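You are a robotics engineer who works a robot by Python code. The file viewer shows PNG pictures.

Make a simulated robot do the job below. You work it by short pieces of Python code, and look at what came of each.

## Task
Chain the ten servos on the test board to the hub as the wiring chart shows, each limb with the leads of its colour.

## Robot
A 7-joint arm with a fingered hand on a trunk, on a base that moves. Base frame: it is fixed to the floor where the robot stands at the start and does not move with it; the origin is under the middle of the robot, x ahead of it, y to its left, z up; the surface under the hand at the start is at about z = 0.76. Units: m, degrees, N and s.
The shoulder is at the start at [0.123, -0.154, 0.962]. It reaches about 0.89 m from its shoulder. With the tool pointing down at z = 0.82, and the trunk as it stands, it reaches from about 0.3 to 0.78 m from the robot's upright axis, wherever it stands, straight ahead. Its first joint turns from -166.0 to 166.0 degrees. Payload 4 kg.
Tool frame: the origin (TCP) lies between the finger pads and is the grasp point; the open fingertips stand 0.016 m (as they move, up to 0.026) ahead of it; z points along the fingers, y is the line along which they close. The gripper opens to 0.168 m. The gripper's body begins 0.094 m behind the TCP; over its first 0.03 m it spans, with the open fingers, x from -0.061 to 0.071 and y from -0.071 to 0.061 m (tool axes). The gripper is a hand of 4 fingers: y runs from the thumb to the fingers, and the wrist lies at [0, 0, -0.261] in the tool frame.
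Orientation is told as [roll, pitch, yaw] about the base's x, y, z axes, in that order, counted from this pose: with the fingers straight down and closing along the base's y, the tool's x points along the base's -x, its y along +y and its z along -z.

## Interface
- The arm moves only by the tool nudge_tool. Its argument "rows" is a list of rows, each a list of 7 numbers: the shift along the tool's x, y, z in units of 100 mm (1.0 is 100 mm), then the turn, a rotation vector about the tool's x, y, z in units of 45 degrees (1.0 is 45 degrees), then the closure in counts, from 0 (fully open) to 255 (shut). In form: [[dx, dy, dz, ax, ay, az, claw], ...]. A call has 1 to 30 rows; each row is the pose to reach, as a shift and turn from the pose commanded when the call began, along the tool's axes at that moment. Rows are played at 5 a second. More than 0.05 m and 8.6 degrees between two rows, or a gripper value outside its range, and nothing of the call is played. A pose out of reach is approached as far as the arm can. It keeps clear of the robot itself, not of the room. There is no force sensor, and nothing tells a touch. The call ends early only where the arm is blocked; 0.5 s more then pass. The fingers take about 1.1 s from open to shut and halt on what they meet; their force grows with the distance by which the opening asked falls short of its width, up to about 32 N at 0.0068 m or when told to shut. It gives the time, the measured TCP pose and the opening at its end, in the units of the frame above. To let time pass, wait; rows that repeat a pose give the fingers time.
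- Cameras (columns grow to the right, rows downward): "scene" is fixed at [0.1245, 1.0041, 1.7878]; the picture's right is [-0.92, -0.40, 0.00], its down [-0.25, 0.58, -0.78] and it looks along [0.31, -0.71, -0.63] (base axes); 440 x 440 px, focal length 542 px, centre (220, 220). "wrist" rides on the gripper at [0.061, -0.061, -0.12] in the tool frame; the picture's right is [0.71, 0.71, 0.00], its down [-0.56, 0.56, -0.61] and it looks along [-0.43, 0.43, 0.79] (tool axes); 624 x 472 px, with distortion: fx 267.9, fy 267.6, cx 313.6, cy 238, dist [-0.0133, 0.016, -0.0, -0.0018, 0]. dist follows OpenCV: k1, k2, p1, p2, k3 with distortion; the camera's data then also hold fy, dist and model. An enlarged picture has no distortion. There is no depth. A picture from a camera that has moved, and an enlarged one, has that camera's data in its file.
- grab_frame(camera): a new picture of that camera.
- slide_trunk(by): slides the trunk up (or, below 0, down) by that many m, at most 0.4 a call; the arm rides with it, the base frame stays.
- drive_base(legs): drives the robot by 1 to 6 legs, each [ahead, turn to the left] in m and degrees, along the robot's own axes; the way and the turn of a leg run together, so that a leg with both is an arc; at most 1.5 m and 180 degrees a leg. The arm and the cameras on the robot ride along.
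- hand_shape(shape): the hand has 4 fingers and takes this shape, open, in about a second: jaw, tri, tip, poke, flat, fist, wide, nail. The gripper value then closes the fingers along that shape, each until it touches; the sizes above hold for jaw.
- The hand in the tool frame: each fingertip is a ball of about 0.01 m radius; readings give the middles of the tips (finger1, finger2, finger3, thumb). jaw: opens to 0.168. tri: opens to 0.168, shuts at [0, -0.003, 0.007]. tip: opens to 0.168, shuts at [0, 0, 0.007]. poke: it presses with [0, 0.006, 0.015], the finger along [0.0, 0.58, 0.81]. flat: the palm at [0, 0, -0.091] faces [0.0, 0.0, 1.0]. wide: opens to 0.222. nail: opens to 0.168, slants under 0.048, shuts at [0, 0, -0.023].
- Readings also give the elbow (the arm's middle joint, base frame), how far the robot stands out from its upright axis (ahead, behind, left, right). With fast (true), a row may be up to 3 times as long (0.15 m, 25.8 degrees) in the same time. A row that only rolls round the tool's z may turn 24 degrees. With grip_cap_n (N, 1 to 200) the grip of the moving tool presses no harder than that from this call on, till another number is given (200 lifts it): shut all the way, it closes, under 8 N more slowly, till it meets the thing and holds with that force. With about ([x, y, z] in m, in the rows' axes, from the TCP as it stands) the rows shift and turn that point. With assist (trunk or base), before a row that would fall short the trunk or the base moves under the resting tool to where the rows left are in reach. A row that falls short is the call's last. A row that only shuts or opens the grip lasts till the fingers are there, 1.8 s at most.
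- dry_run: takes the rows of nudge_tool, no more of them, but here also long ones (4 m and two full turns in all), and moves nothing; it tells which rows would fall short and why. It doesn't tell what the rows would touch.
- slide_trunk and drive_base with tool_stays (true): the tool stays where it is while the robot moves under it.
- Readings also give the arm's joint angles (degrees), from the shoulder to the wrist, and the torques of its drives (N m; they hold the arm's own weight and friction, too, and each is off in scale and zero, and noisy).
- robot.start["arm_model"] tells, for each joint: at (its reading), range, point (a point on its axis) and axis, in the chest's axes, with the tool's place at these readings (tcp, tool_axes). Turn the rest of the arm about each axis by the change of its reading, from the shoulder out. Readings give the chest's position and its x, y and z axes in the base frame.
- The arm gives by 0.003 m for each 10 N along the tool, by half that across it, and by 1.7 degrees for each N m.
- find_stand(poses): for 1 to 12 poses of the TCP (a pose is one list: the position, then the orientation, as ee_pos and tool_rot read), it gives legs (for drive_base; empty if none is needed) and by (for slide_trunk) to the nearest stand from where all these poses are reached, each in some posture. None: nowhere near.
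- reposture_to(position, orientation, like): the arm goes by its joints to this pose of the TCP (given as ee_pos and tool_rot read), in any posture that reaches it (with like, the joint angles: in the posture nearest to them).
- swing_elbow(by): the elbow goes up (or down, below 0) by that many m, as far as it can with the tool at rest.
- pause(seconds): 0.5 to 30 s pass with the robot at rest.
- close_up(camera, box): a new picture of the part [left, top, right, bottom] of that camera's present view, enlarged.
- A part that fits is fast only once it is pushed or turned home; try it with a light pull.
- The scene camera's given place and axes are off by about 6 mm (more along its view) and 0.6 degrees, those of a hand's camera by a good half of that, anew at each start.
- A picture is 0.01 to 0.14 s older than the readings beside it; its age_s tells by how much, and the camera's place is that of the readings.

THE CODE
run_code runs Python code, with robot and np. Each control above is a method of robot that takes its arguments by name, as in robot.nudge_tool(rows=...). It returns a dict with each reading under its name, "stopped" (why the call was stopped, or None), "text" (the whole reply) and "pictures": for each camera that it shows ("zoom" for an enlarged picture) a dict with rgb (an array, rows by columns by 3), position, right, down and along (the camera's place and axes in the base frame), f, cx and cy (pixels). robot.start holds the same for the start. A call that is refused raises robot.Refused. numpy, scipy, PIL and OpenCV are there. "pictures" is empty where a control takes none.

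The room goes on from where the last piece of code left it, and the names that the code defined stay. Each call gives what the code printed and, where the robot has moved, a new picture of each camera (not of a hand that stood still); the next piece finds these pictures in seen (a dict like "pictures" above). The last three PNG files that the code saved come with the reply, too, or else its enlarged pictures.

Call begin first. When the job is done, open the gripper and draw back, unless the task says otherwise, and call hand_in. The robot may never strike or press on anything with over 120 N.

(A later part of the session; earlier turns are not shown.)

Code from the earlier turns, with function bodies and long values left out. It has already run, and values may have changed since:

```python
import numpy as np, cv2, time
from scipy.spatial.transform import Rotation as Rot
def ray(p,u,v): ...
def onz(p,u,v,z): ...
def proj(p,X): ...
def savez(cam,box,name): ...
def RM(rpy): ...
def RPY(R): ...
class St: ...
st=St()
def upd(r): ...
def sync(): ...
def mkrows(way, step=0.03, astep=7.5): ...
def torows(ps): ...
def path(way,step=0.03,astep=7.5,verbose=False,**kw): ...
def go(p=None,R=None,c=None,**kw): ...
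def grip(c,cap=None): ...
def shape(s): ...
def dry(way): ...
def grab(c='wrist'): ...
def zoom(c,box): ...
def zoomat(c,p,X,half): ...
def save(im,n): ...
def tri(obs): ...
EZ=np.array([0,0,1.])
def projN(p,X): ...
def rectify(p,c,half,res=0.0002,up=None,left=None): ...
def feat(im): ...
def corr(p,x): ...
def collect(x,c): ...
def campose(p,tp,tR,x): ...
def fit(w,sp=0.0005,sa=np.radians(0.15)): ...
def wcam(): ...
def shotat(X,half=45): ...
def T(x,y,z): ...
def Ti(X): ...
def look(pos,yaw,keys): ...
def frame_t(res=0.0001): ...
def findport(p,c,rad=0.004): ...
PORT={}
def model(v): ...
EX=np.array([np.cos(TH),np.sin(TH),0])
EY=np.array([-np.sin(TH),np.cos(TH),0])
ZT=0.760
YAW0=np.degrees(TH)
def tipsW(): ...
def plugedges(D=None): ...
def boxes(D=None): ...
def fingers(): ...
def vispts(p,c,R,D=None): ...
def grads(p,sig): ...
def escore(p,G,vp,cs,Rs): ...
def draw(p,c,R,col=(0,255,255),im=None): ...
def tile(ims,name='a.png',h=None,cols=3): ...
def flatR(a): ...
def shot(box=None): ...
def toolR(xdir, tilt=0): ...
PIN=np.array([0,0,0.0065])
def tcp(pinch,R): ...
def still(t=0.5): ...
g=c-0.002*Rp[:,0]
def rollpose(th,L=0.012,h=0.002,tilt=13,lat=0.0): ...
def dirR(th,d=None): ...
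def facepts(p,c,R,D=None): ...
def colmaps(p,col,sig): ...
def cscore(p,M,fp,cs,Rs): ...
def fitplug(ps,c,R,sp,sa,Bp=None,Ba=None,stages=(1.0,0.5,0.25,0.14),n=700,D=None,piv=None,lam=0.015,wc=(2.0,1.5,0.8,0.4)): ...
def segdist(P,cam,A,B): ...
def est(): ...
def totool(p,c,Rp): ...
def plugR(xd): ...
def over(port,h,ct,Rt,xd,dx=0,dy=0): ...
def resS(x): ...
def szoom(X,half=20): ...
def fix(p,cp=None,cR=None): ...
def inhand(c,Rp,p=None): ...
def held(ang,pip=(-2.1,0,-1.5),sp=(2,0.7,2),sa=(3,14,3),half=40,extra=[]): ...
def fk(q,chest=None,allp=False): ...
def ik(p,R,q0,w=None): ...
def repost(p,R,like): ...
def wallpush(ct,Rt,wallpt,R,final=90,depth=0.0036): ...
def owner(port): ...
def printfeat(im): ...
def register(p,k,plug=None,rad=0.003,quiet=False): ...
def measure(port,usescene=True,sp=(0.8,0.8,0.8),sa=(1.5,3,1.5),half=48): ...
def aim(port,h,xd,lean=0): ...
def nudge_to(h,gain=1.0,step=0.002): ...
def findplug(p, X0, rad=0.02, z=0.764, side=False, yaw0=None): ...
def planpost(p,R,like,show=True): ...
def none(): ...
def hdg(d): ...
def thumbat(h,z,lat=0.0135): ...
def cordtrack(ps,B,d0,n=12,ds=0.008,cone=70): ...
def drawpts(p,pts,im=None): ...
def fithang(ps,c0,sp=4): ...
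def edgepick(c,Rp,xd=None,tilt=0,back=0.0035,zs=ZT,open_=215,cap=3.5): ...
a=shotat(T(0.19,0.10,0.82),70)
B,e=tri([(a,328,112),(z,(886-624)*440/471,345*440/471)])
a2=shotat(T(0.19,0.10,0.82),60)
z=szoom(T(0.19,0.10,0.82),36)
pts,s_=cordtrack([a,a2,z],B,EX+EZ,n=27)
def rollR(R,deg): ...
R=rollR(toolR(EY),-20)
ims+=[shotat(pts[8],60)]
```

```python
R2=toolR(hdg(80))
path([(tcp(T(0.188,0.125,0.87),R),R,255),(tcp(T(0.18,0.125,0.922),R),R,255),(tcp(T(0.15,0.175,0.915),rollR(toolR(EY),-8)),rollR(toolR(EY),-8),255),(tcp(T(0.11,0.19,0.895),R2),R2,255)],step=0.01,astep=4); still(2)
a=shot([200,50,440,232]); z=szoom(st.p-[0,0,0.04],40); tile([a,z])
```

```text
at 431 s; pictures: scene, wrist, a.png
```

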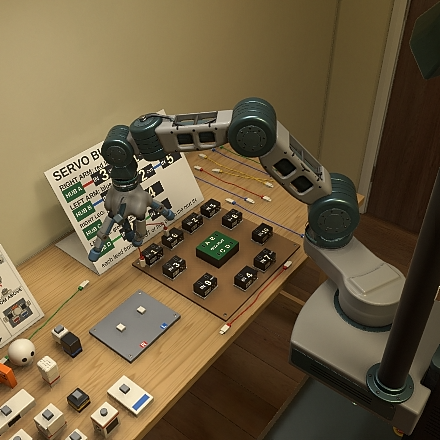

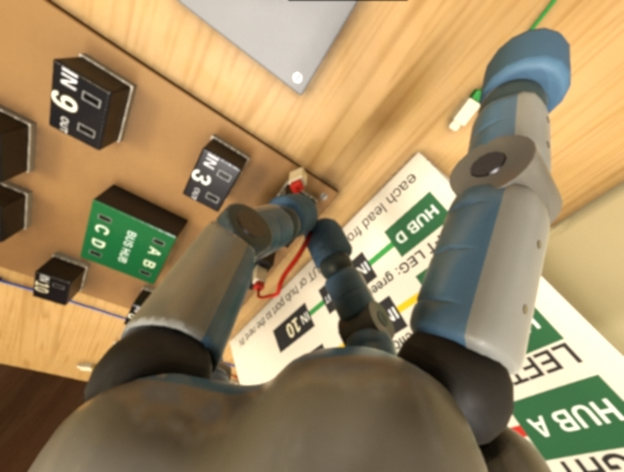

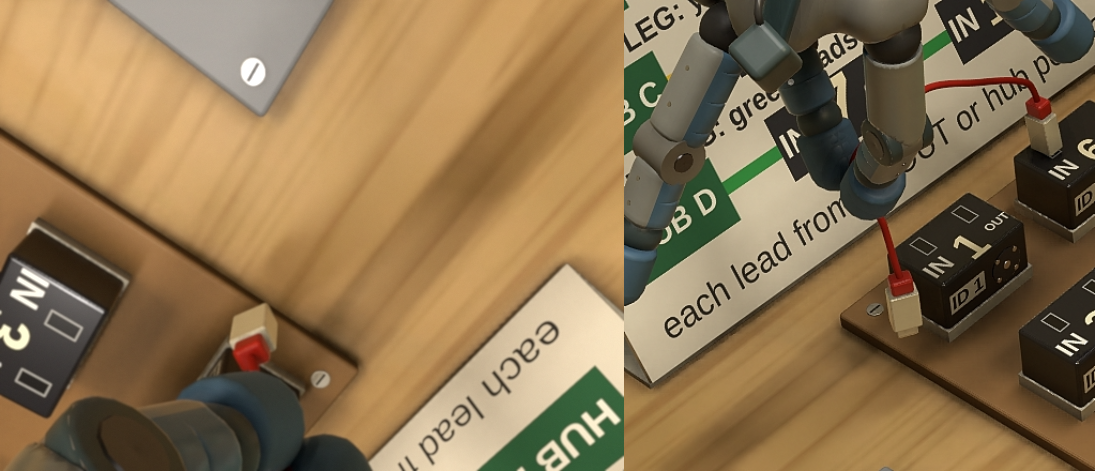

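```python
B,e=tri([(a,251,350),(z,(901-624)*440/471,282*440/471)]); print(Ti(B),e)
c,Rp,h=fithang([a,z],B-[0,0,0.014]); print(Ti(st.p+st.R@PIN))
tile([draw(a,c,Rp),draw(z,c,Rp)],h=350)
```

```text
[0.1028 0.1792 0.8278] [array([-0.6,  0.4]), array([-0.4,  0.4])]
hanging at [0.1037 0.1785 0.8126] face normal 152.3 down 90 fit 2.83
[0.1088 0.1916 0.8951]
at 431 s; pictures: a.png
```

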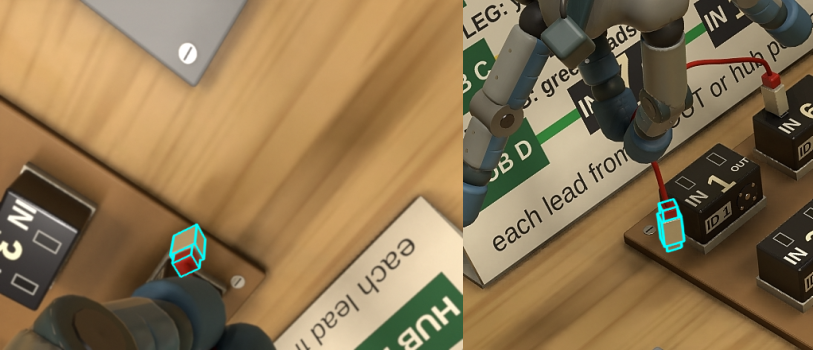

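```python
def hang(c0=None):
    a=shot([200,40,440,222]); z=szoom(st.p-[0,0,0.05],40)
    Ms=[colmaps(p,st.col,3) for p in (a,z)]; pin=st.p+st.R@PIN
    G=np.stack(np.meshgrid(np.arange(-.06,.06,.003),np.arange(-.06,.06,.003),np.arange(-.13,-.02,.003)),-1).reshape(-1,3)+pin if c0 is None else np.stack(np.meshgrid(*[np.arange(-.03,.03,.002)]*3),-1).reshape(-1,3)+c0
    s=np.zeros(len(G))
    for p,M in zip((a,z),Ms):
        for dz,ch,w in ((0.014,1,2),(0.005,0,1),(-0.005,0,1)):
            uv=projN(p,G+[0,0,dz]).astype(int); ok=(uv[:,0]>=0)&(uv[:,1]>=0)&(uv[:,0]<M.shape[1])&(uv[:,1]<M.shape[0]); uv[~ok]=0
            s+=w*np.where(ok,M[uv[:,1],uv[:,0],ch],-1)
    c,Rp,h=fithang([a,z],G[np.argmax(s)]); return c,Rp,h,[draw(a,c,Rp),draw(z,c,Rp)]
R=toolR(hdg(50))
go(tcp(T(0.11,0.19,0.895),R),R,255,astep=4); still(2)
c,Rp,h,ims=hang(c)
R=toolR(hdg(75),-22)
go(tcp(T(0.10,0.20,0.885),R),R,255,astep=4); still(2); print(Ti(tipsW()[2]))
c,Rp,h,im2=hang(c+0.025*EY); tile(ims+im2,cols=4,h=330)
```

```text
hanging at [0.1005 0.1814 0.8101] face normal 150.4 down 89 fit 2.5
[0.0725 0.0956 0.8528]
hanging at [0.0989 0.204  0.7985] face normal 154.7 down 89 fit 2.16
at 440 s; pictures: scene, wrist, a.png
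```

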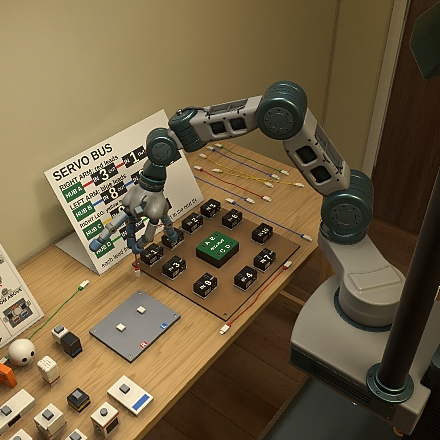

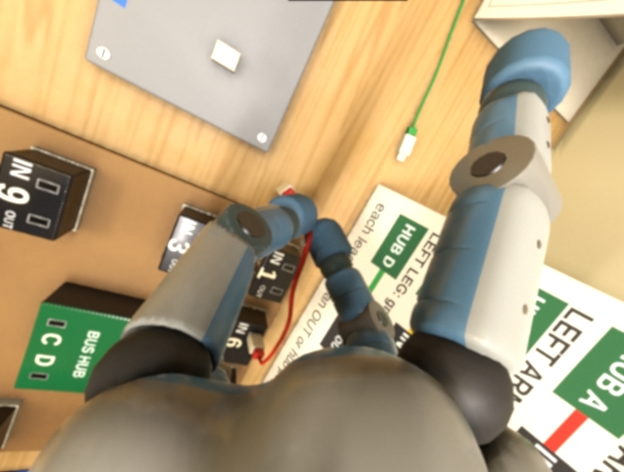

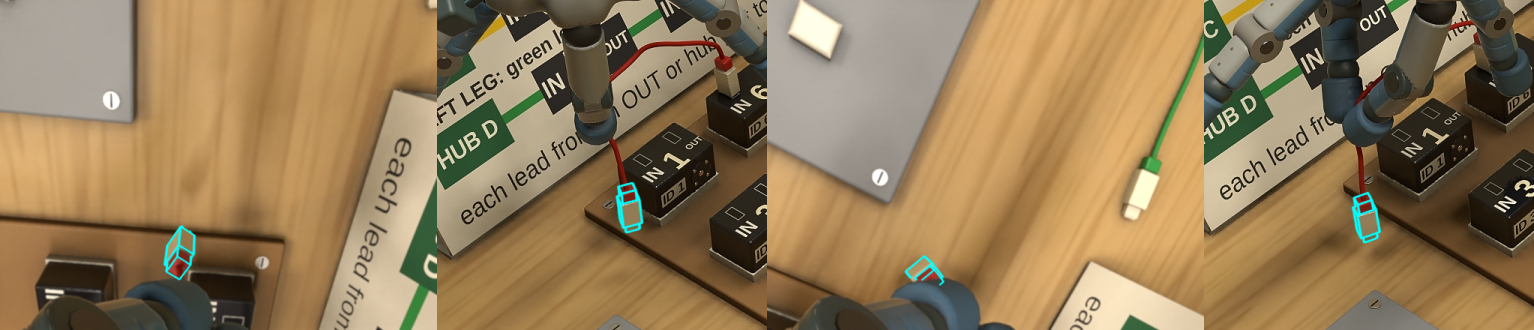

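```python
R=st.cR.copy(); R0_=toolR(hdg(75),-8)
p0=T(0.086,0.21,0.8635); dd=hdg(-30)
way=[(tcp(p0+[0,0,0.01],R),R,255,0.008),(None,None,255),(None,None,255),(tcp(p0-[0,0,0.001],R),R,255,0.004)]
for th in (15,30,45,60,75,90):
    t=np.radians(th); way.append((tcp(p0+dd*0.036*np.sin(t)-[0,0,0.001+0.030*(1-np.cos(t))],R),R,255,0.006))
print([np.round(Ti(w_[0]-w_[1]@[0.115,0,0.005]),3) for w_ in way[4:]])
path(way); still(); ims=[szoom(T(0.1,0.2,0.78),25)]
path([(tcp(T(0.112,0.18,0.8325),R0_),R0_,255,0.005)],astep=3); still(); ims.append(szoom(T(0.1,0.2,0.78),25)); tile(ims)
```

```text
[array([0.065, 0.098, 0.829]), array([0.073, 0.094, 0.826]), array([0.079, 0.09 , 0.821]), array([0.084, 0.087, 0.815]), array([0.087, 0.085, 0.808]), array([0.088, 0.085, 0.8  ])]
at 446 s; pictures: scene, wrist, a.png
```

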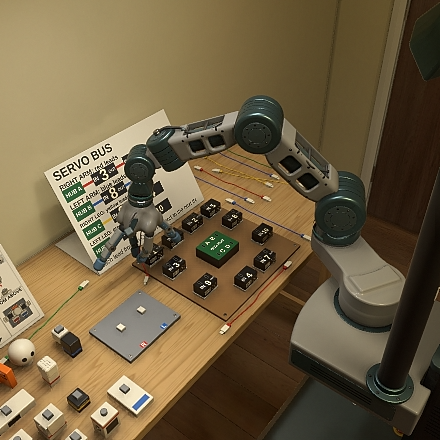

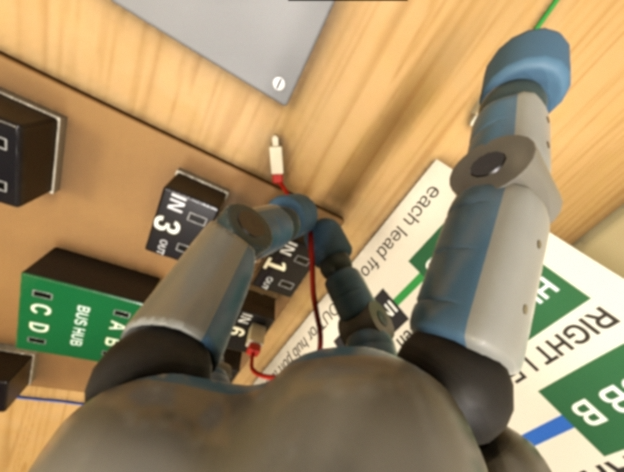

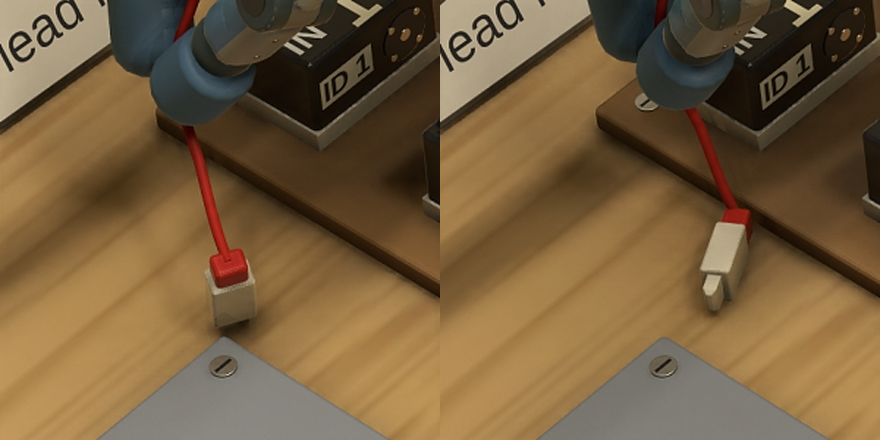

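```python
go(tcp(T(0.108,0.20,0.825),R0_),R0_,255,step=0.005); grip(205); still(1.0)
ims=[szoom(T(0.1,0.18,0.78),45)]
go(st.cp+[0,0,0.08],step=0.012); still(1.0)
ims+=[shotat(T(0.1,0.2,0.77),90),szoom(T(0.1,0.18,0.78),45)]; tile(ims,h=400)
```

```text
at 453 s; pictures: scene, wrist, a.png
```

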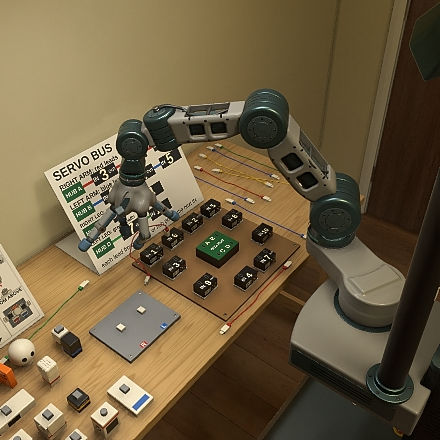

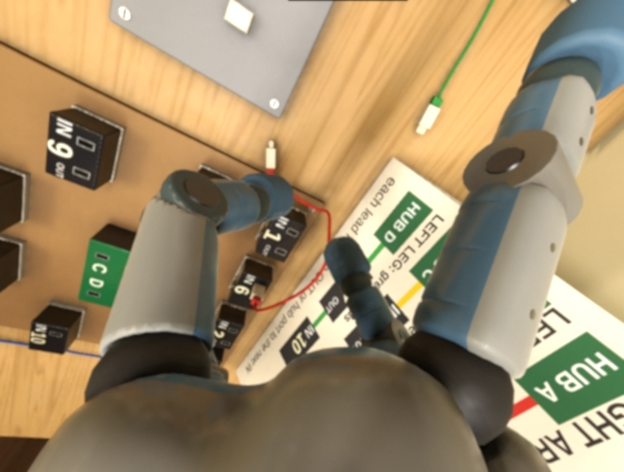

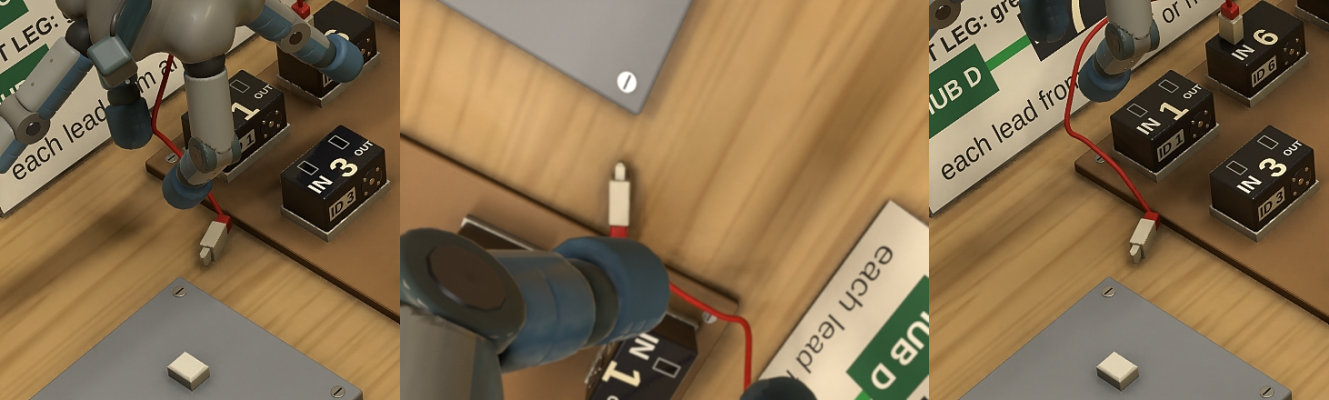

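```python
def tohdg(v): return float(np.degrees(np.arctan2(v@EY,v@EX)))
go(T(0.08,0.19,0.91),toolR(hdg(210)),200); go(T(0.078,0.186,0.83),None,200,step=0.02); still()
a=shotat(T(0.078,0.186,0.766),45); c,Rp=findplug(a,T(0.078,0.186,0.766),0.014,z=0.766,side=True); ims=[draw(a,c,Rp)]
assert st.fit>1.2
h=tohdg(Rp[:,0]); ld=hdg(h+90); R=toolR(ld)
e0=c+0.003*ld; 
go(np.r_[e0[:2],0.80],R,248,step=0.01); still(0.8); print(st.tips.ravel(),st.w)
tz=st.tips[[1,3],2].mean()+0.0103
def at(s,hgt): return np.r_[(e0+s*ld)[:2],ZT+hgt+tz]
path([(at(0,0.013),R,248,0.004),(at(0,0.0108),R,248,0.001),(None,None,248)]); print((st.p-st.cp)*1000)
path([(at(0.002,0.0108),R,248),(at(0.004,0.0104),R,248),(at(0.0055,0.0095),R,248),(at(0.0065,0.0085),R,248),(at(0.007,0.0078),R,248)]); print((st.p-st.cp)*1000)
ims.append(szoom(c,18))
go(st.cp+[0,0,0.02],step=0.005); grip(200); still(); ims.append(shotat(c,45)); tile(ims,h=400)
```

```text
plug at [0.0825 0.1892 0.766 ] heading in table frame 113.3 fit 0.75 1.28 0.87
[ 0.117  -0.0001 -0.0061  0.0002  0.0094  0.0053 -0.118  -0.0004 -0.008  -0.0004 -0.0113  0.0046] 0.008
[0.3854 0.9802 2.15  ]
[3.1195 0.9384 4.85  ]
at 467 s; pictures: scene, wrist, a.png
```

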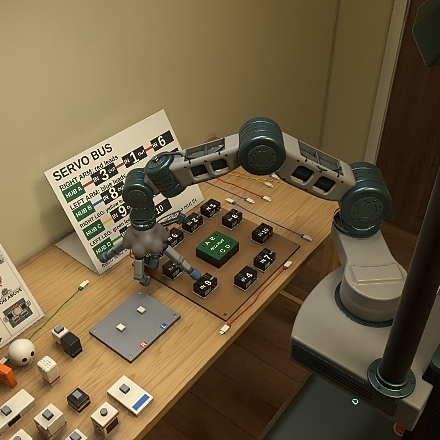

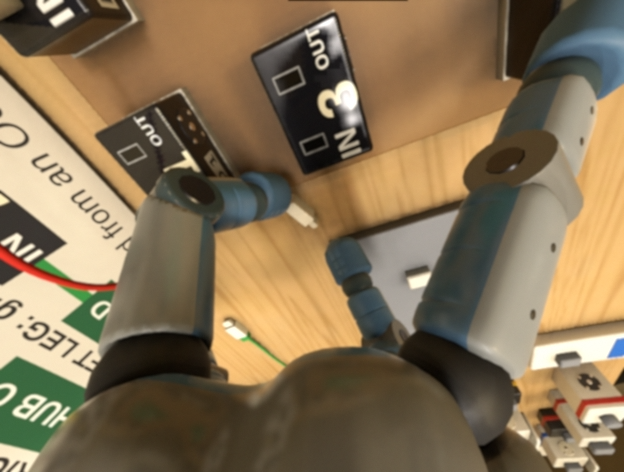

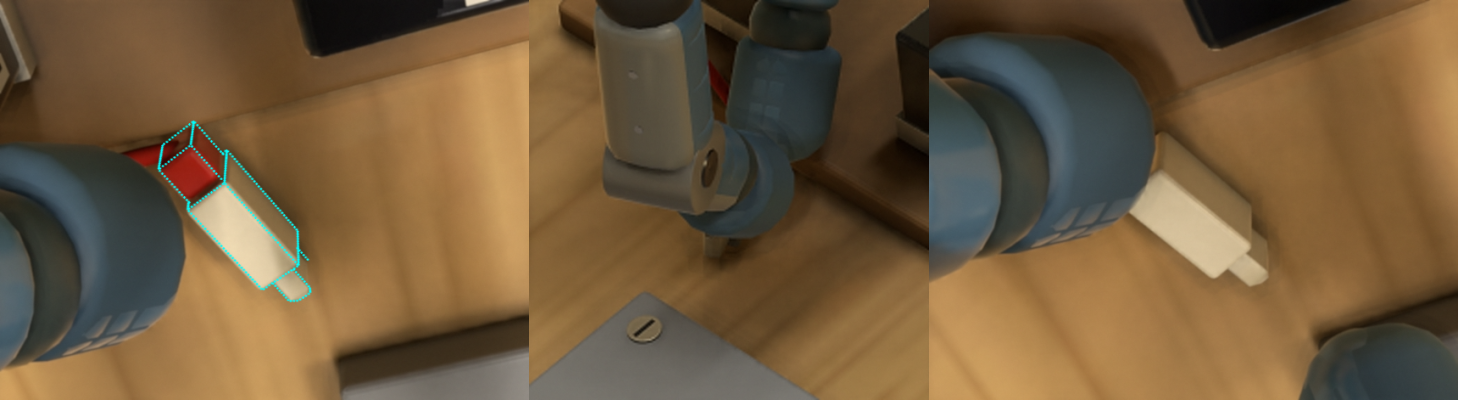

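```python
a=ims[2]; c,Rp=findplug(a,T(0.079,0.19,0.766),0.01,z=0.766,side=True); assert st.fit>1.1
go(st.cp+[0,0,0.11],step=0.02); go(np.r_[c[:2],0.91],toolR(hdg(150)),215); go(np.r_[c[:2],0.91],toolR(hdg(96)),215); still()
R=toolR(hdg(96)); g=c+0.002*Rp[:,0]
print(Ti(g-0.123*R[:,0]))
path([(tcp(np.r_[g[:2],0.80],R),R,218,0.02),(tcp(np.r_[g[:2],ZT+0.0102],R),R,218,0.006),(None,None,218)],verbose=True)
ims=[shotat(c,50)]
grip(255,cap=3.5); still(0.6); print(st.w,st.tips.ravel())
go(st.cp+[0,0,0.01],step=0.005); ims+=[shotat(c+[0,0,0.01],50),szoom(T(0.11,0.16,0.79),40)]; print(st.w); tile(ims,h=400)
```

```text
plug at [0.0815 0.1936 0.766 ] heading in table frame -71.0 fit 0.25 0.72 0.41
Traceback (most recent call last):
  File "code70", line 2, in <module>
    a=ims[2]; c,Rp=findplug(a,T(0.079,0.19,0.766),0.01,z=0.766,side=True); assert st.fit>1.1
                                                                                  ^^^^^^^^^^
AssertionError
at 467 s; pictures: none, as the robot has not moved
```

```python
a=ims[2]; c,Rp=findplug(a,T(0.079,0.19,0.766),0.01,z=0.766,side=True,yaw0=120+YAW0); assert st.fit>1.1
go(st.cp+[0,0,0.11],step=0.02); go(np.r_[c[:2],0.91],toolR(hdg(150)),215); go(np.r_[c[:2],0.91],toolR(hdg(96)),215); still()
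R=toolR(hdg(96)); g=c+0.002*Rp[:,0]
print(Ti(g-0.123*R[:,0]))
path([(tcp(np.r_[g[:2],0.80],R),R,218,0.02),(tcp(np.r_[g[:2],ZT+0.0102],R),R,218,0.006),(None,None,218)],verbose=True)
ims=[shotat(c,50)]
grip(255,cap=3.5); still(0.6); print(st.w,st.tips.ravel())
go(st.cp+[0,0,0.01],step=0.005); ims+=[shotat(c+[0,0,0.01],50),szoom(T(0.11,0.16,0.79),40)]; print(st.w); tile(ims,h=400)
```

```text
plug at [0.0829 0.189  0.766 ] heading in table frame 111.7 fit 0.1 1.51 0.89
[0.095  0.0686 0.766 ]
at [0.6894 0.1737 0.7774] [ -0.2   0.  -99.2] err [ 0.111  -0.0977  0.7   ] 0.29 w 0.0251 q [43.4, -80.3, 55.7, 66.7, -0.3, 57.7, 31.3]
0.0036 [ 0.1171  0.0002 -0.0079 -0.0009  0.0121  0.0071 -0.117  -0.0007 -0.0062  0.0006 -0.0124  0.0072]
0.0031
at 478 s; pictures: scene, wrist, a.png
```

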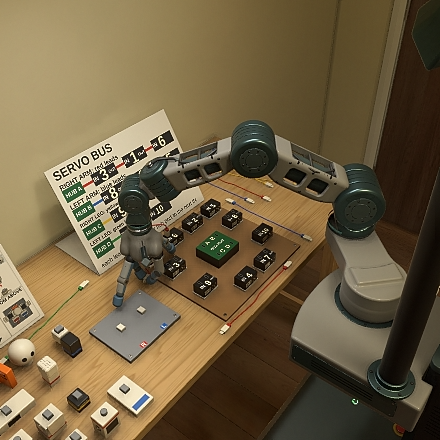

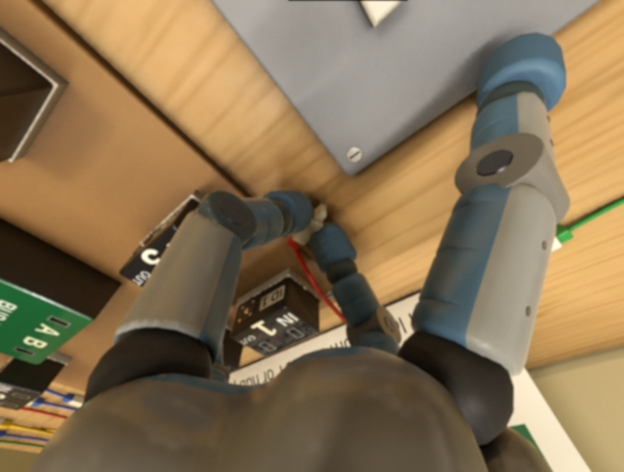

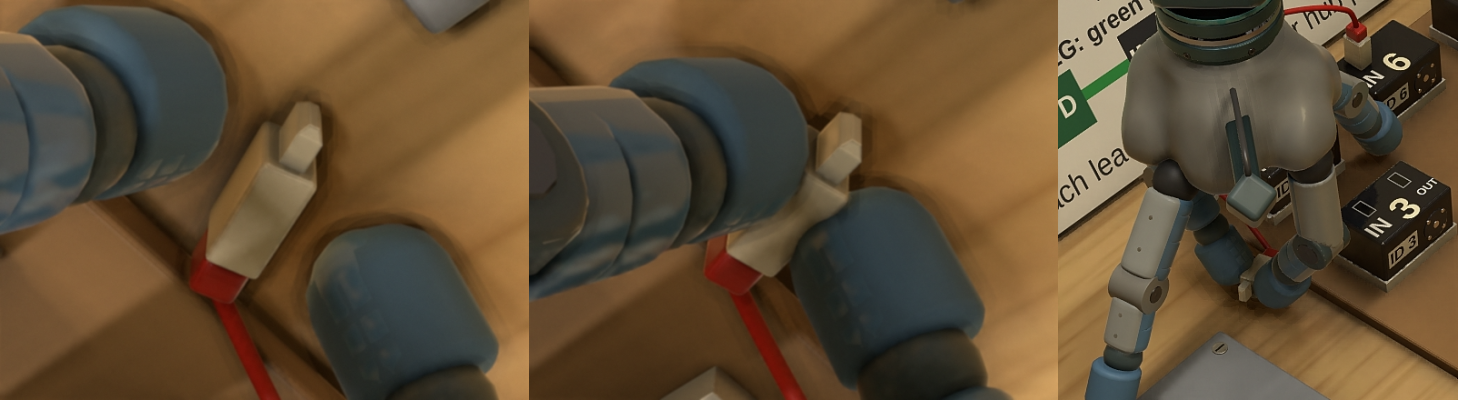

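```python
R1=toolR(hdg(80)); R2=toolR(hdg(68)); R3=rollR(R2,-40)
path([(tcp(T(0.10,0.23,0.79),R1),R1,255),(tcp(T(0.148,0.272,0.79),R2),R2,255),(tcp(T(0.148,0.272,0.788),R3),R3,255),(tcp(T(0.148,0.272,0.7838),R3),R3,255,0.003)],step=0.012,astep=5,verbose=True); still()
ims=[shotat(st.p,50)]; print(st.w,tipsW()[:,2])
grip(228); still(0.8)
go(st.cp+[0,0,0.02],step=0.007); go(T(0.135,0.272,0.82),R2,205); still()
ims+=[shotat(T(0.145,0.272,0.765),70),szoom(T(0.14,0.25,0.77),30)]; tile(ims,h=400)
```

```text
at [0.7701 0.237  0.7891] [  40.2    0.1 -127.4] err [-0.9135 -0.0262  0.3207] 0.22 w 0.0007 q [23.7, -86.1, 66.6, 62.9, 50.4, 33.5, 49.6]
0.0004 [0.7915 0.7911 0.7902 0.7758]
at 488 s; pictures: scene, wrist, a.png
```

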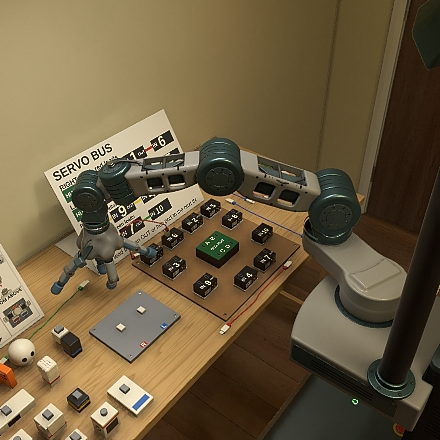

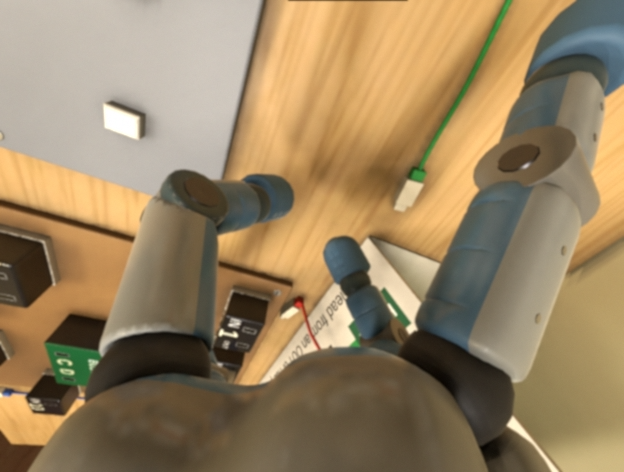

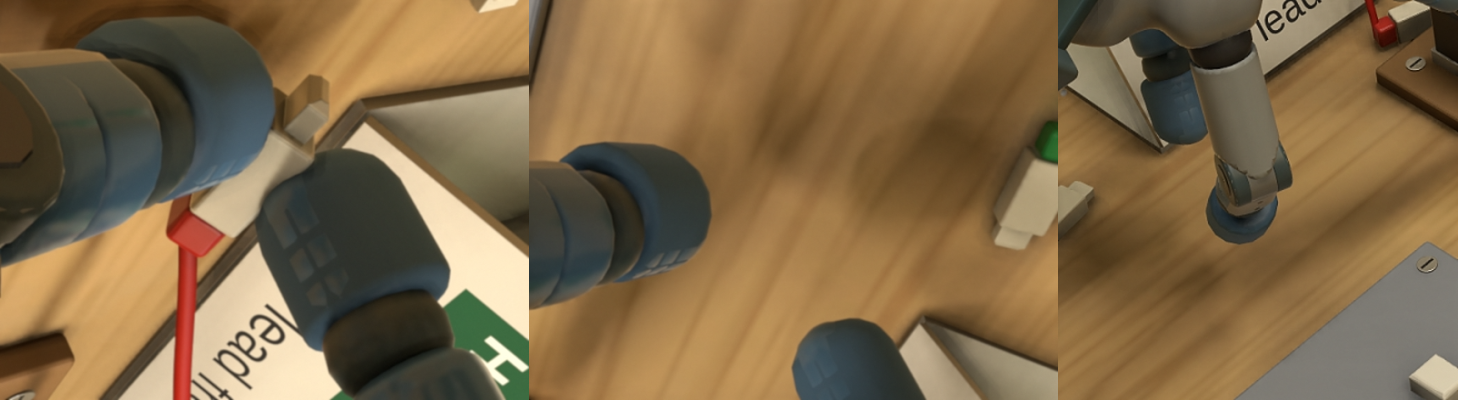

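```python
path([(T(0.125,0.29,0.90),R2,150),(T(0.09,0.22,0.97),toolR(hdg(110)),60),(T(0.07,0.12,0.94),toolR(hdg(135)),60)]); still()
a=shotat(T(0.18,0.11,0.82),70)
go(T(0.03,0.0,0.96),toolR(hdg(135)),0); still()
a2=shotat(T(0.18,0.11,0.82),60); z=szoom(T(0.18,0.11,0.82),36)
pts,s_=cordtrack([a,a2,z],PORT['6i']+[0,0,0.034],EZ,n=29); print(s_); print(np.array([Ti(x) for x in pts[::2]]))
tile([drawpts(a,pts),drawpts(a2,pts),drawpts(z,pts)],h=400)
```

```text
1.842189119205214
[[0.1317 0.0555 0.837 ]
 [0.1282 0.0642 0.8498]
 [0.1342 0.0755 0.8592]
 [0.1438 0.0865 0.8658]
 [0.1539 0.0975 0.8715]
 [0.1645 0.1089 0.8752]
 [0.1736 0.1219 0.8765]
 [0.1825 0.1337 0.8706]
 [0.1894 0.1442 0.8608]
 [0.1965 0.1516 0.8485]
 [0.2032 0.1566 0.835 ]
 [0.1991 0.1512 0.8207]
 [0.1919 0.1494 0.8065]
 [0.1847 0.1496 0.7923]
 [0.1789 0.151  0.7775]]
at 494 s; pictures: scene, wrist, a.png
```

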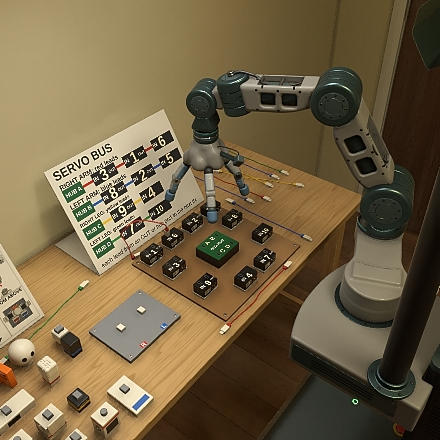

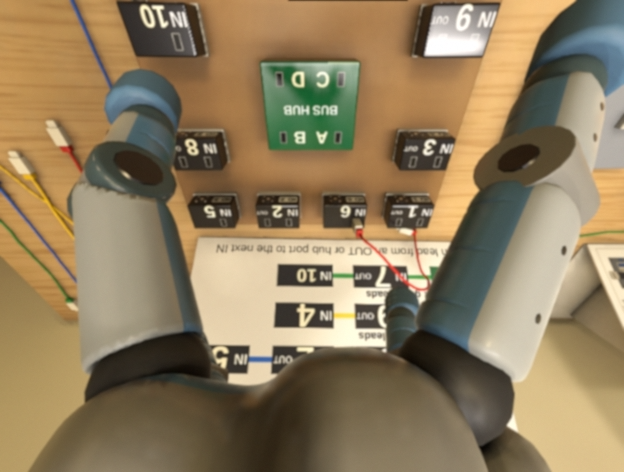

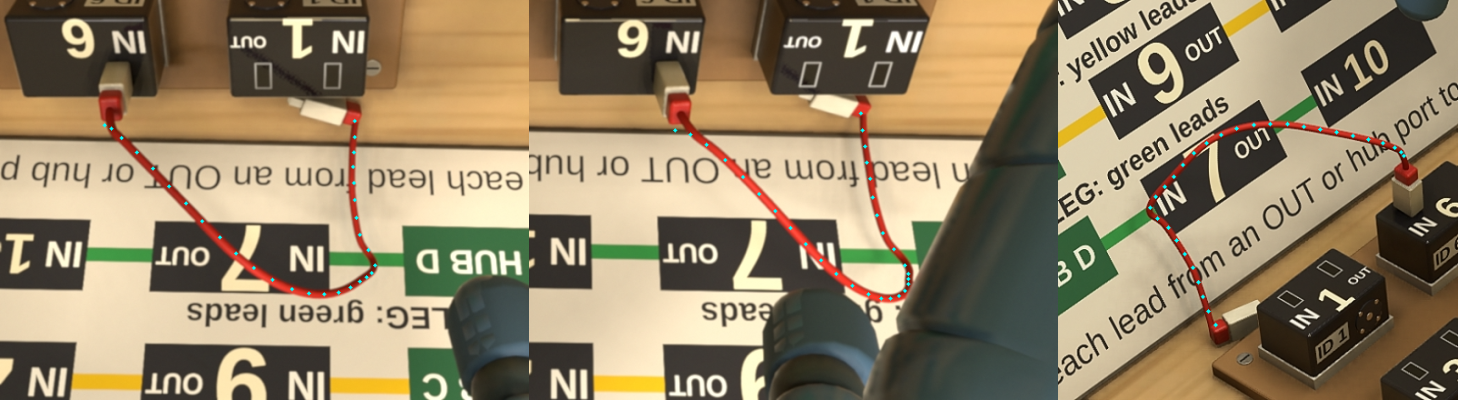

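```python
P0=pts[24]; R=rollR(toolR(EY),-20)
path([(tcp(T(0.10,0.12,0.98),R),R,215),(tcp(T(0.195,0.152,0.93),R),R,215,0.02),(tcp(T(0.2,0.153,0.835),R),R,218,0.012),(tcp(P0+0.001*EX,R),R,225,0.007)],verbose=True); still()
ims=[shotat(P0,60)]
grip(255,cap=3); still(0.7); print(st.w,st.tips.ravel())
R2=toolR(hdg(90))
path([(tcp(T(0.182,0.15,0.85),R),R,255),(tcp(T(0.17,0.16,0.89),R),R,255),(tcp(T(0.10,0.19,0.89),R2),R2,255)],step=0.01,astep=4); still(2)
c,Rp,h,im2=hang(); tile(ims+im2,h=400)
```

```text
at [0.7828 0.1043 0.8142] [  19.9   -0.2 -105.3] err [-0.1114 -0.6861  1.6015] 0.25 w 0.0204 q [48.9, -83.3, 56.5, 62.2, 15.8, 43.6, 22.2]
0.0001 [ 0.1172  0.0001 -0.0055  0.0001  0.0098  0.0084 -0.1136 -0.0002 -0.0045 -0.0005 -0.0087  0.0085]
hanging at [0.0987 0.1842 0.8282] face normal 74.6 down 89 fit 2.57
at 508 s; pictures: scene, wrist, a.png
```

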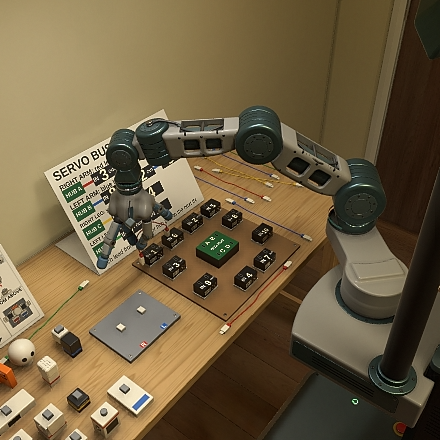

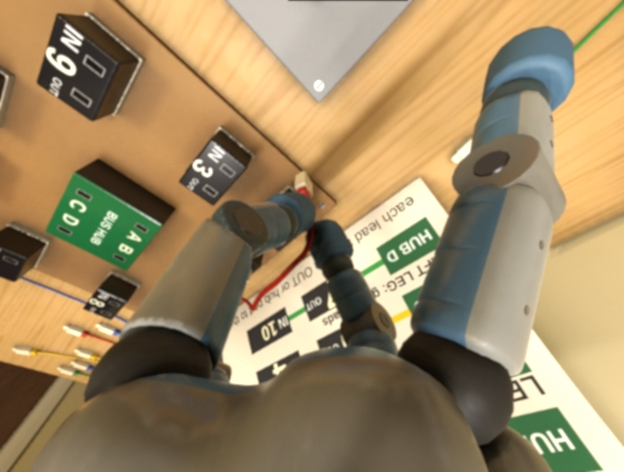

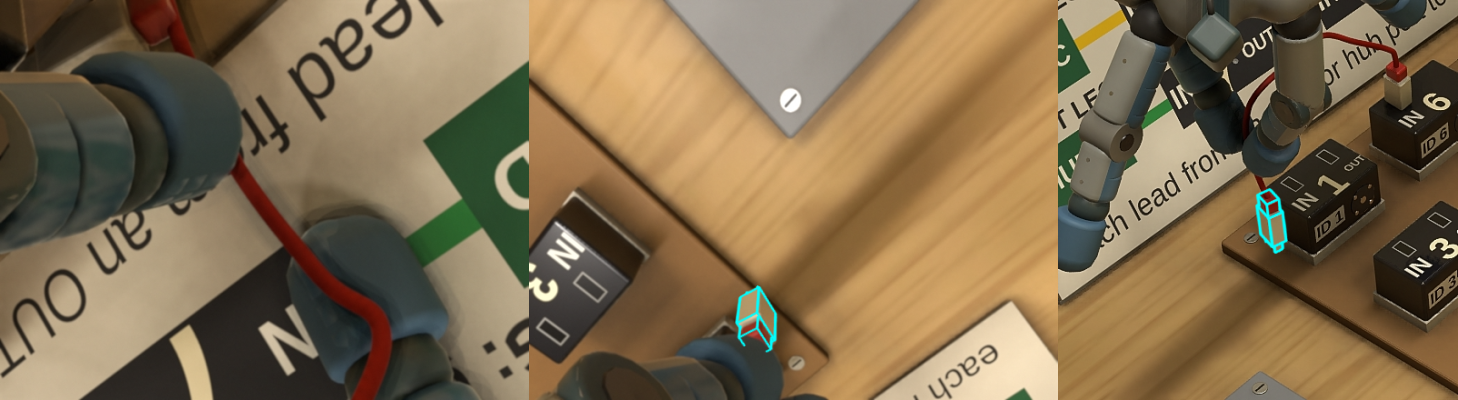

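```python
R=st.cR.copy(); offc=st.cp-c   # TCP minus plug centre
def putc(x,y,z): return T(x,y,z)+offc
path([(putc(0.085,0.160,0.815),R,255,0.008),(putc(0.085,0.1555,0.797),R,255,0.005),(None,None,255),(putc(0.124,0.1555,0.797),R,255,0.003),(None,None,255),(putc(0.124,0.158,0.80),R,255,0.002),(putc(0.124,0.158,0.83),R,255,0.005),(putc(0.1317,0.1116,0.826),R,255,0.005)]); still(2)
c,Rp,h,ims=hang(T(0.1317,0.1116,0.826)); tile(ims,h=400)
```

```text
hanging at [0.1308 0.1173 0.8284] face normal 21.1 down 89 fit 2.48
at 520 s; pictures: scene, wrist, a.png
```

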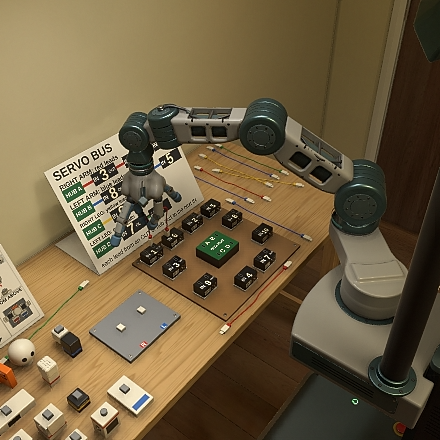

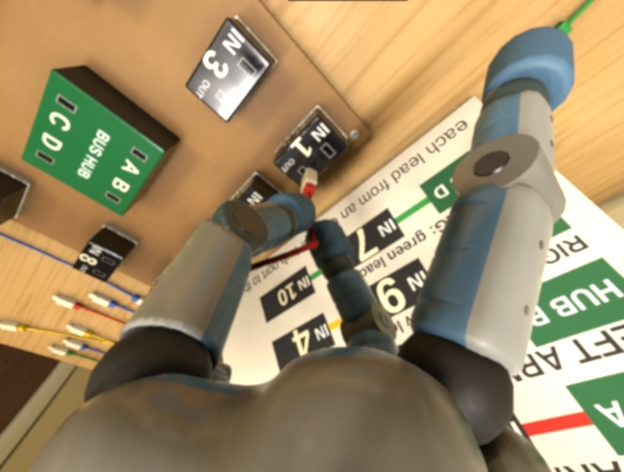

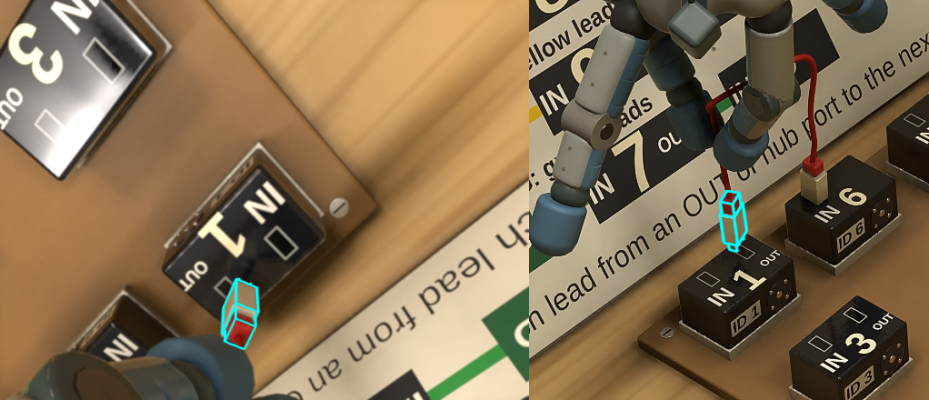

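```python
go(putc(0.07,0.19,0.83),R,255,step=0.008); go(putc(0.066,0.19,0.79),R,255,step=0.008); still(1.5)
c,Rp,h,ims=hang(T(0.066,0.19,0.79))
def laydown(c,h,R,N,extra=0.008,drag=0.004):
    off=st.cp-(c-[0,0,0.017]); p0=N+off; dd=hdg(h)
    way=[(p0+[0,0,0.004],R,255,0.004),(None,None,255),(p0-[0,0,0.001],R,255,0.003)]
    for th in (12,25,40,55,70,80,90):
        t=np.radians(th); way.append((p0+dd*0.035*np.sin(t)-[0,0,0.001+(0.030+extra*0.3)*(1-np.cos(t))],R,255,0.006))
    way.append((way[-1][0]+dd*drag-[0,0,extra*0.3],R,255,0.003)); path(way)
hh=h if h<90 else h-180
laydown(c,hh,R,T(0.066,0.188,ZT)); still(); ims.append(szoom(T(0.09,0.19,0.78),25))
grip(200); still(1.0); go(st.cp+[0,0,0.10],step=0.015); still(1)
ims.append(szoom(T(0.1,0.16,0.80),40)); tile(ims,cols=4,h=330)
```

```text
hanging at [0.0663 0.1892 0.7922] face normal 85.1 down 89 fit 2.03
at 536 s; pictures: scene, wrist, a.png
```

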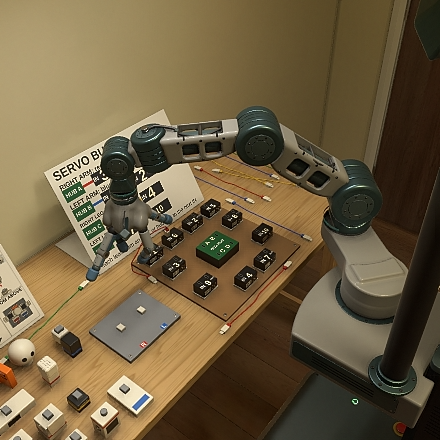

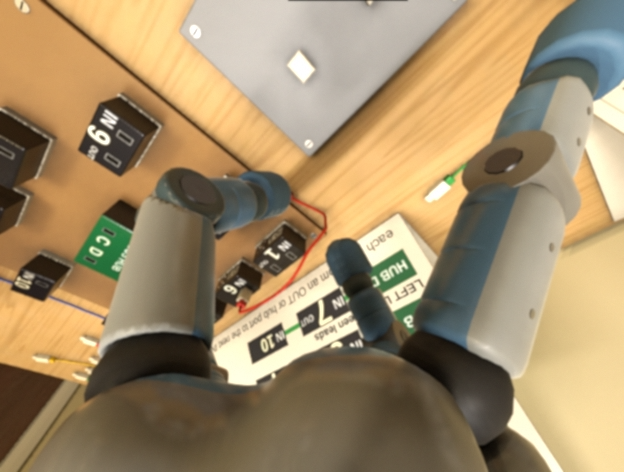

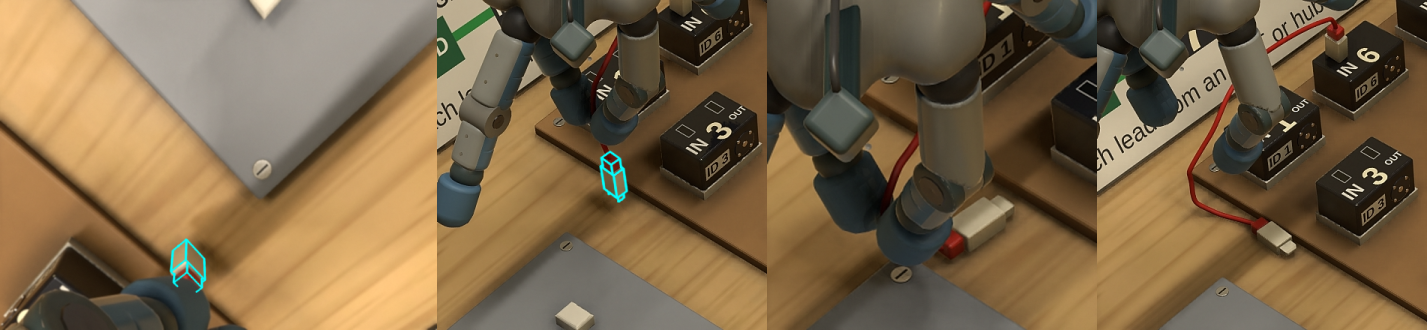

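```python
go(T(0.07,0.19,0.93),toolR(hdg(90)),200); go(T(0.06,0.185,0.93),toolR(hdg(180)),170); go(T(0.06,0.185,0.88),None,170); still()
a=shotat(T(0.09,0.185,0.77),80); z=szoom(T(0.11,0.17,0.79),36)
c,Rp=findplug(a,T(0.075,0.183,0.764),0.02)
pts,s_=cordtrack([a,z],c-0.017*Rp[:,0],EX+0.3*EZ,n=16); print(s_); print(np.array([Ti(x) for x in pts[::2]]))
w=shot(); print(Ti(onz(z,100,300,0.768)))
tile([drawpts(a,pts,draw(a,c,Rp)),drawpts(z,pts)],h=440)
```

```text
plug at [0.0765 0.1772 0.764 ] heading in table frame 174.8 fit 0.77 1.59 0.88
0.10514578339979488
[[0.0935 0.1756 0.7639]
 [0.0851 0.1773 0.7768]
 [0.0801 0.1719 0.791 ]
 [0.0749 0.1669 0.8053]
 [0.0691 0.1628 0.8196]
 [0.0625 0.1594 0.8338]
 [0.0565 0.1562 0.8483]
 [0.0506 0.1528 0.8627]
 [0.0446 0.1494 0.8772]]
[0.1348 0.2201 0.768 ]
at 541 s; pictures: scene, wrist, a.png
```

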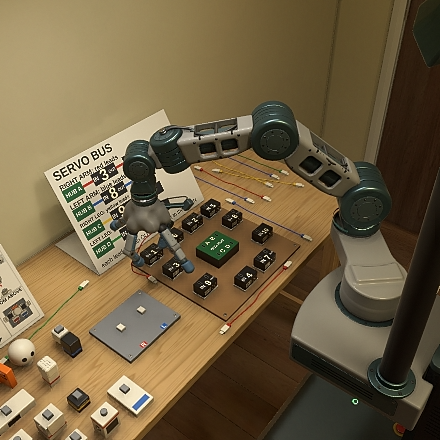

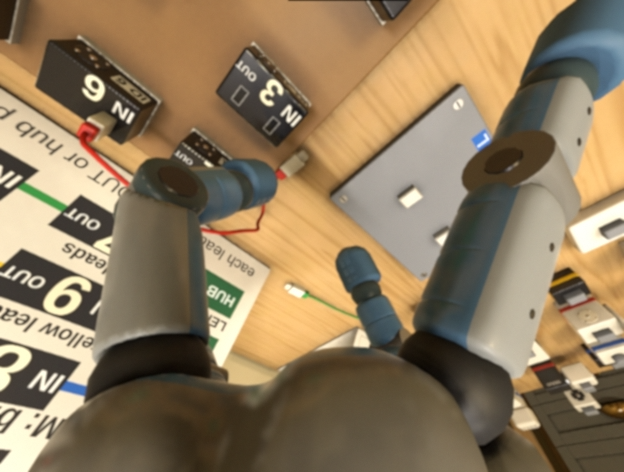

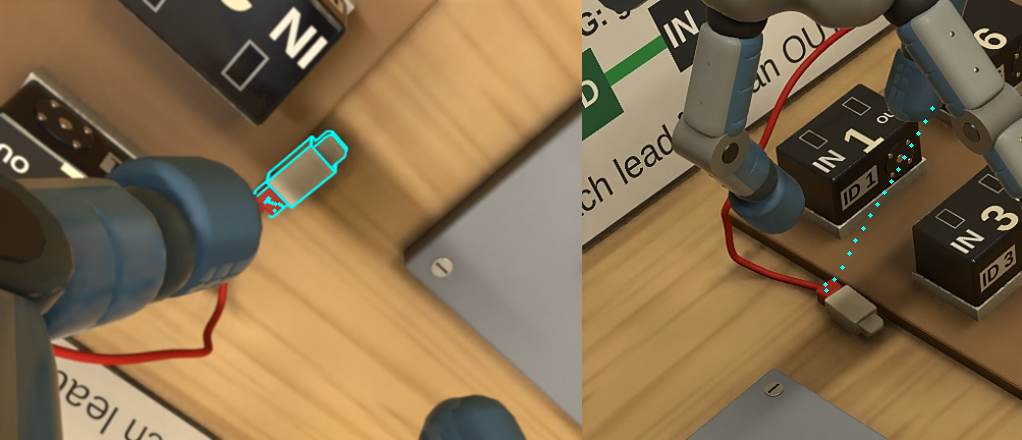

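```python
go(T(0.0765,0.18,0.93),None,200); R=toolR(hdg(85)); go(T(0.0765,0.18,0.93),R,248)
g=c-0.001*Rp[:,0]+0.001*EY; go(np.r_[g[:2],0.80],R,248,step=0.02); still(0.6); tz=st.tips[[1,3],2].mean()+0.0108
path([(np.r_[g[:2],ZT+0.008+tz+0.002],R,248,0.005),(np.r_[g[:2],ZT+0.008+tz-0.0007],R,248,0.0015),(None,None,248)]); print((st.p-st.cp)*1000)
go(st.cp+0.017*EY-0.014*EX,step=0.004); print((st.p-st.cp)*1000)
go(st.cp+[0,0,0.02],step=0.005); grip(200); still()
a=shotat(T(0.062,0.194,0.764),55); c,Rp=findplug(a,T(0.065,0.19,0.764),0.016,yaw0=175+YAW0)
tile([draw(a,c,Rp),szoom(T(0.11,0.17,0.79),36)],h=400)
```

```text
[ 0.5686 -0.0839  0.7   ]
[0.048  0.6072 0.3   ]
plug at [0.077  0.1768 0.764 ] heading in table frame 174.9 fit 0.81 1.75 0.95
at 553 s; pictures: scene, wrist, a.png
```

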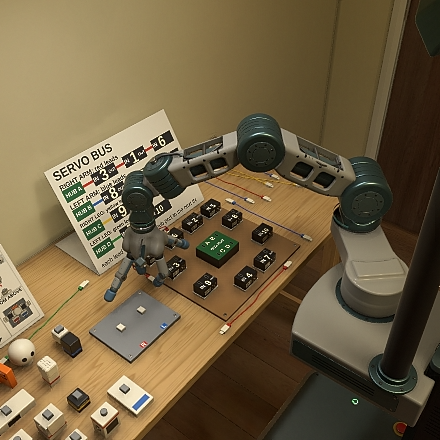

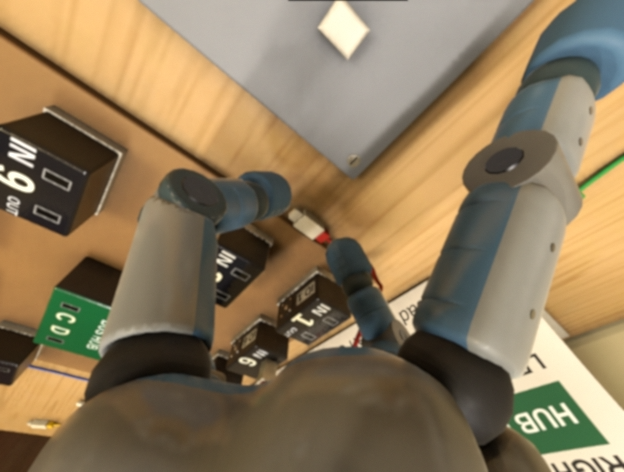

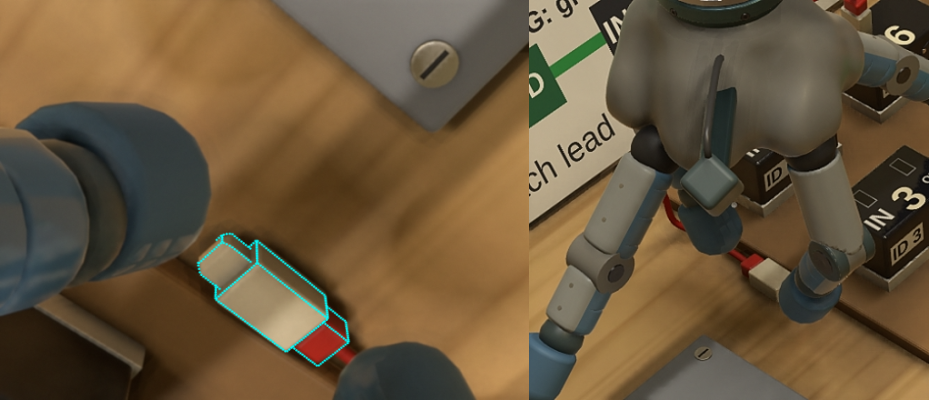

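```python
g=c-0.001*Rp[:,0]+0.001*EY; go(np.r_[g[:2],0.80],R,200,step=0.02); grip(255,cap=3); still(0.6); print(st.tips.ravel()); tz=st.tips[[1,3],2].mean()+0.0103
z0=ZT+0.008+tz
go(np.r_[g[:2],z0+0.002],R,255,step=0.005); still(); print((st.p-st.cp)*1000)
for dz in (0,-0.001,-0.002,-0.003,-0.004):
    go(np.r_[g[:2],z0+dz]); e=(st.p-st.cp)*1000; print(dz,e)
    if e[2]>1.3 and dz<0: break
go(st.cp+0.017*EY-0.014*EX,step=0.004); print((st.p-st.cp)*1000)
go(st.cp+[0,0,0.02],step=0.005); grip(200); still()
a=shotat(T(0.062,0.194,0.764),55); c,Rp=findplug(a,T(0.065,0.19,0.764),0.016,yaw0=175+YAW0)
tile([draw(a,c,Rp),szoom(T(0.11,0.17,0.79),36)],h=400)
```

```text
[ 0.1122 -0.0005 -0.0029  0.      0.009   0.009  -0.1134 -0.0009 -0.0041  0.0001 -0.005   0.008 ]
[-0.2262 -0.692   0.4   ]
0 [-0.1262 -0.692   2.2   ]
-0.001 [ 0.3738 -0.792   2.9   ]
[ 0.3532 -0.101  -0.8   ]
plug at [0.0777 0.1766 0.764 ] heading in table frame 174.0 fit 0.79 1.75 0.95
at 566 s; pictures: scene, wrist, a.png
```

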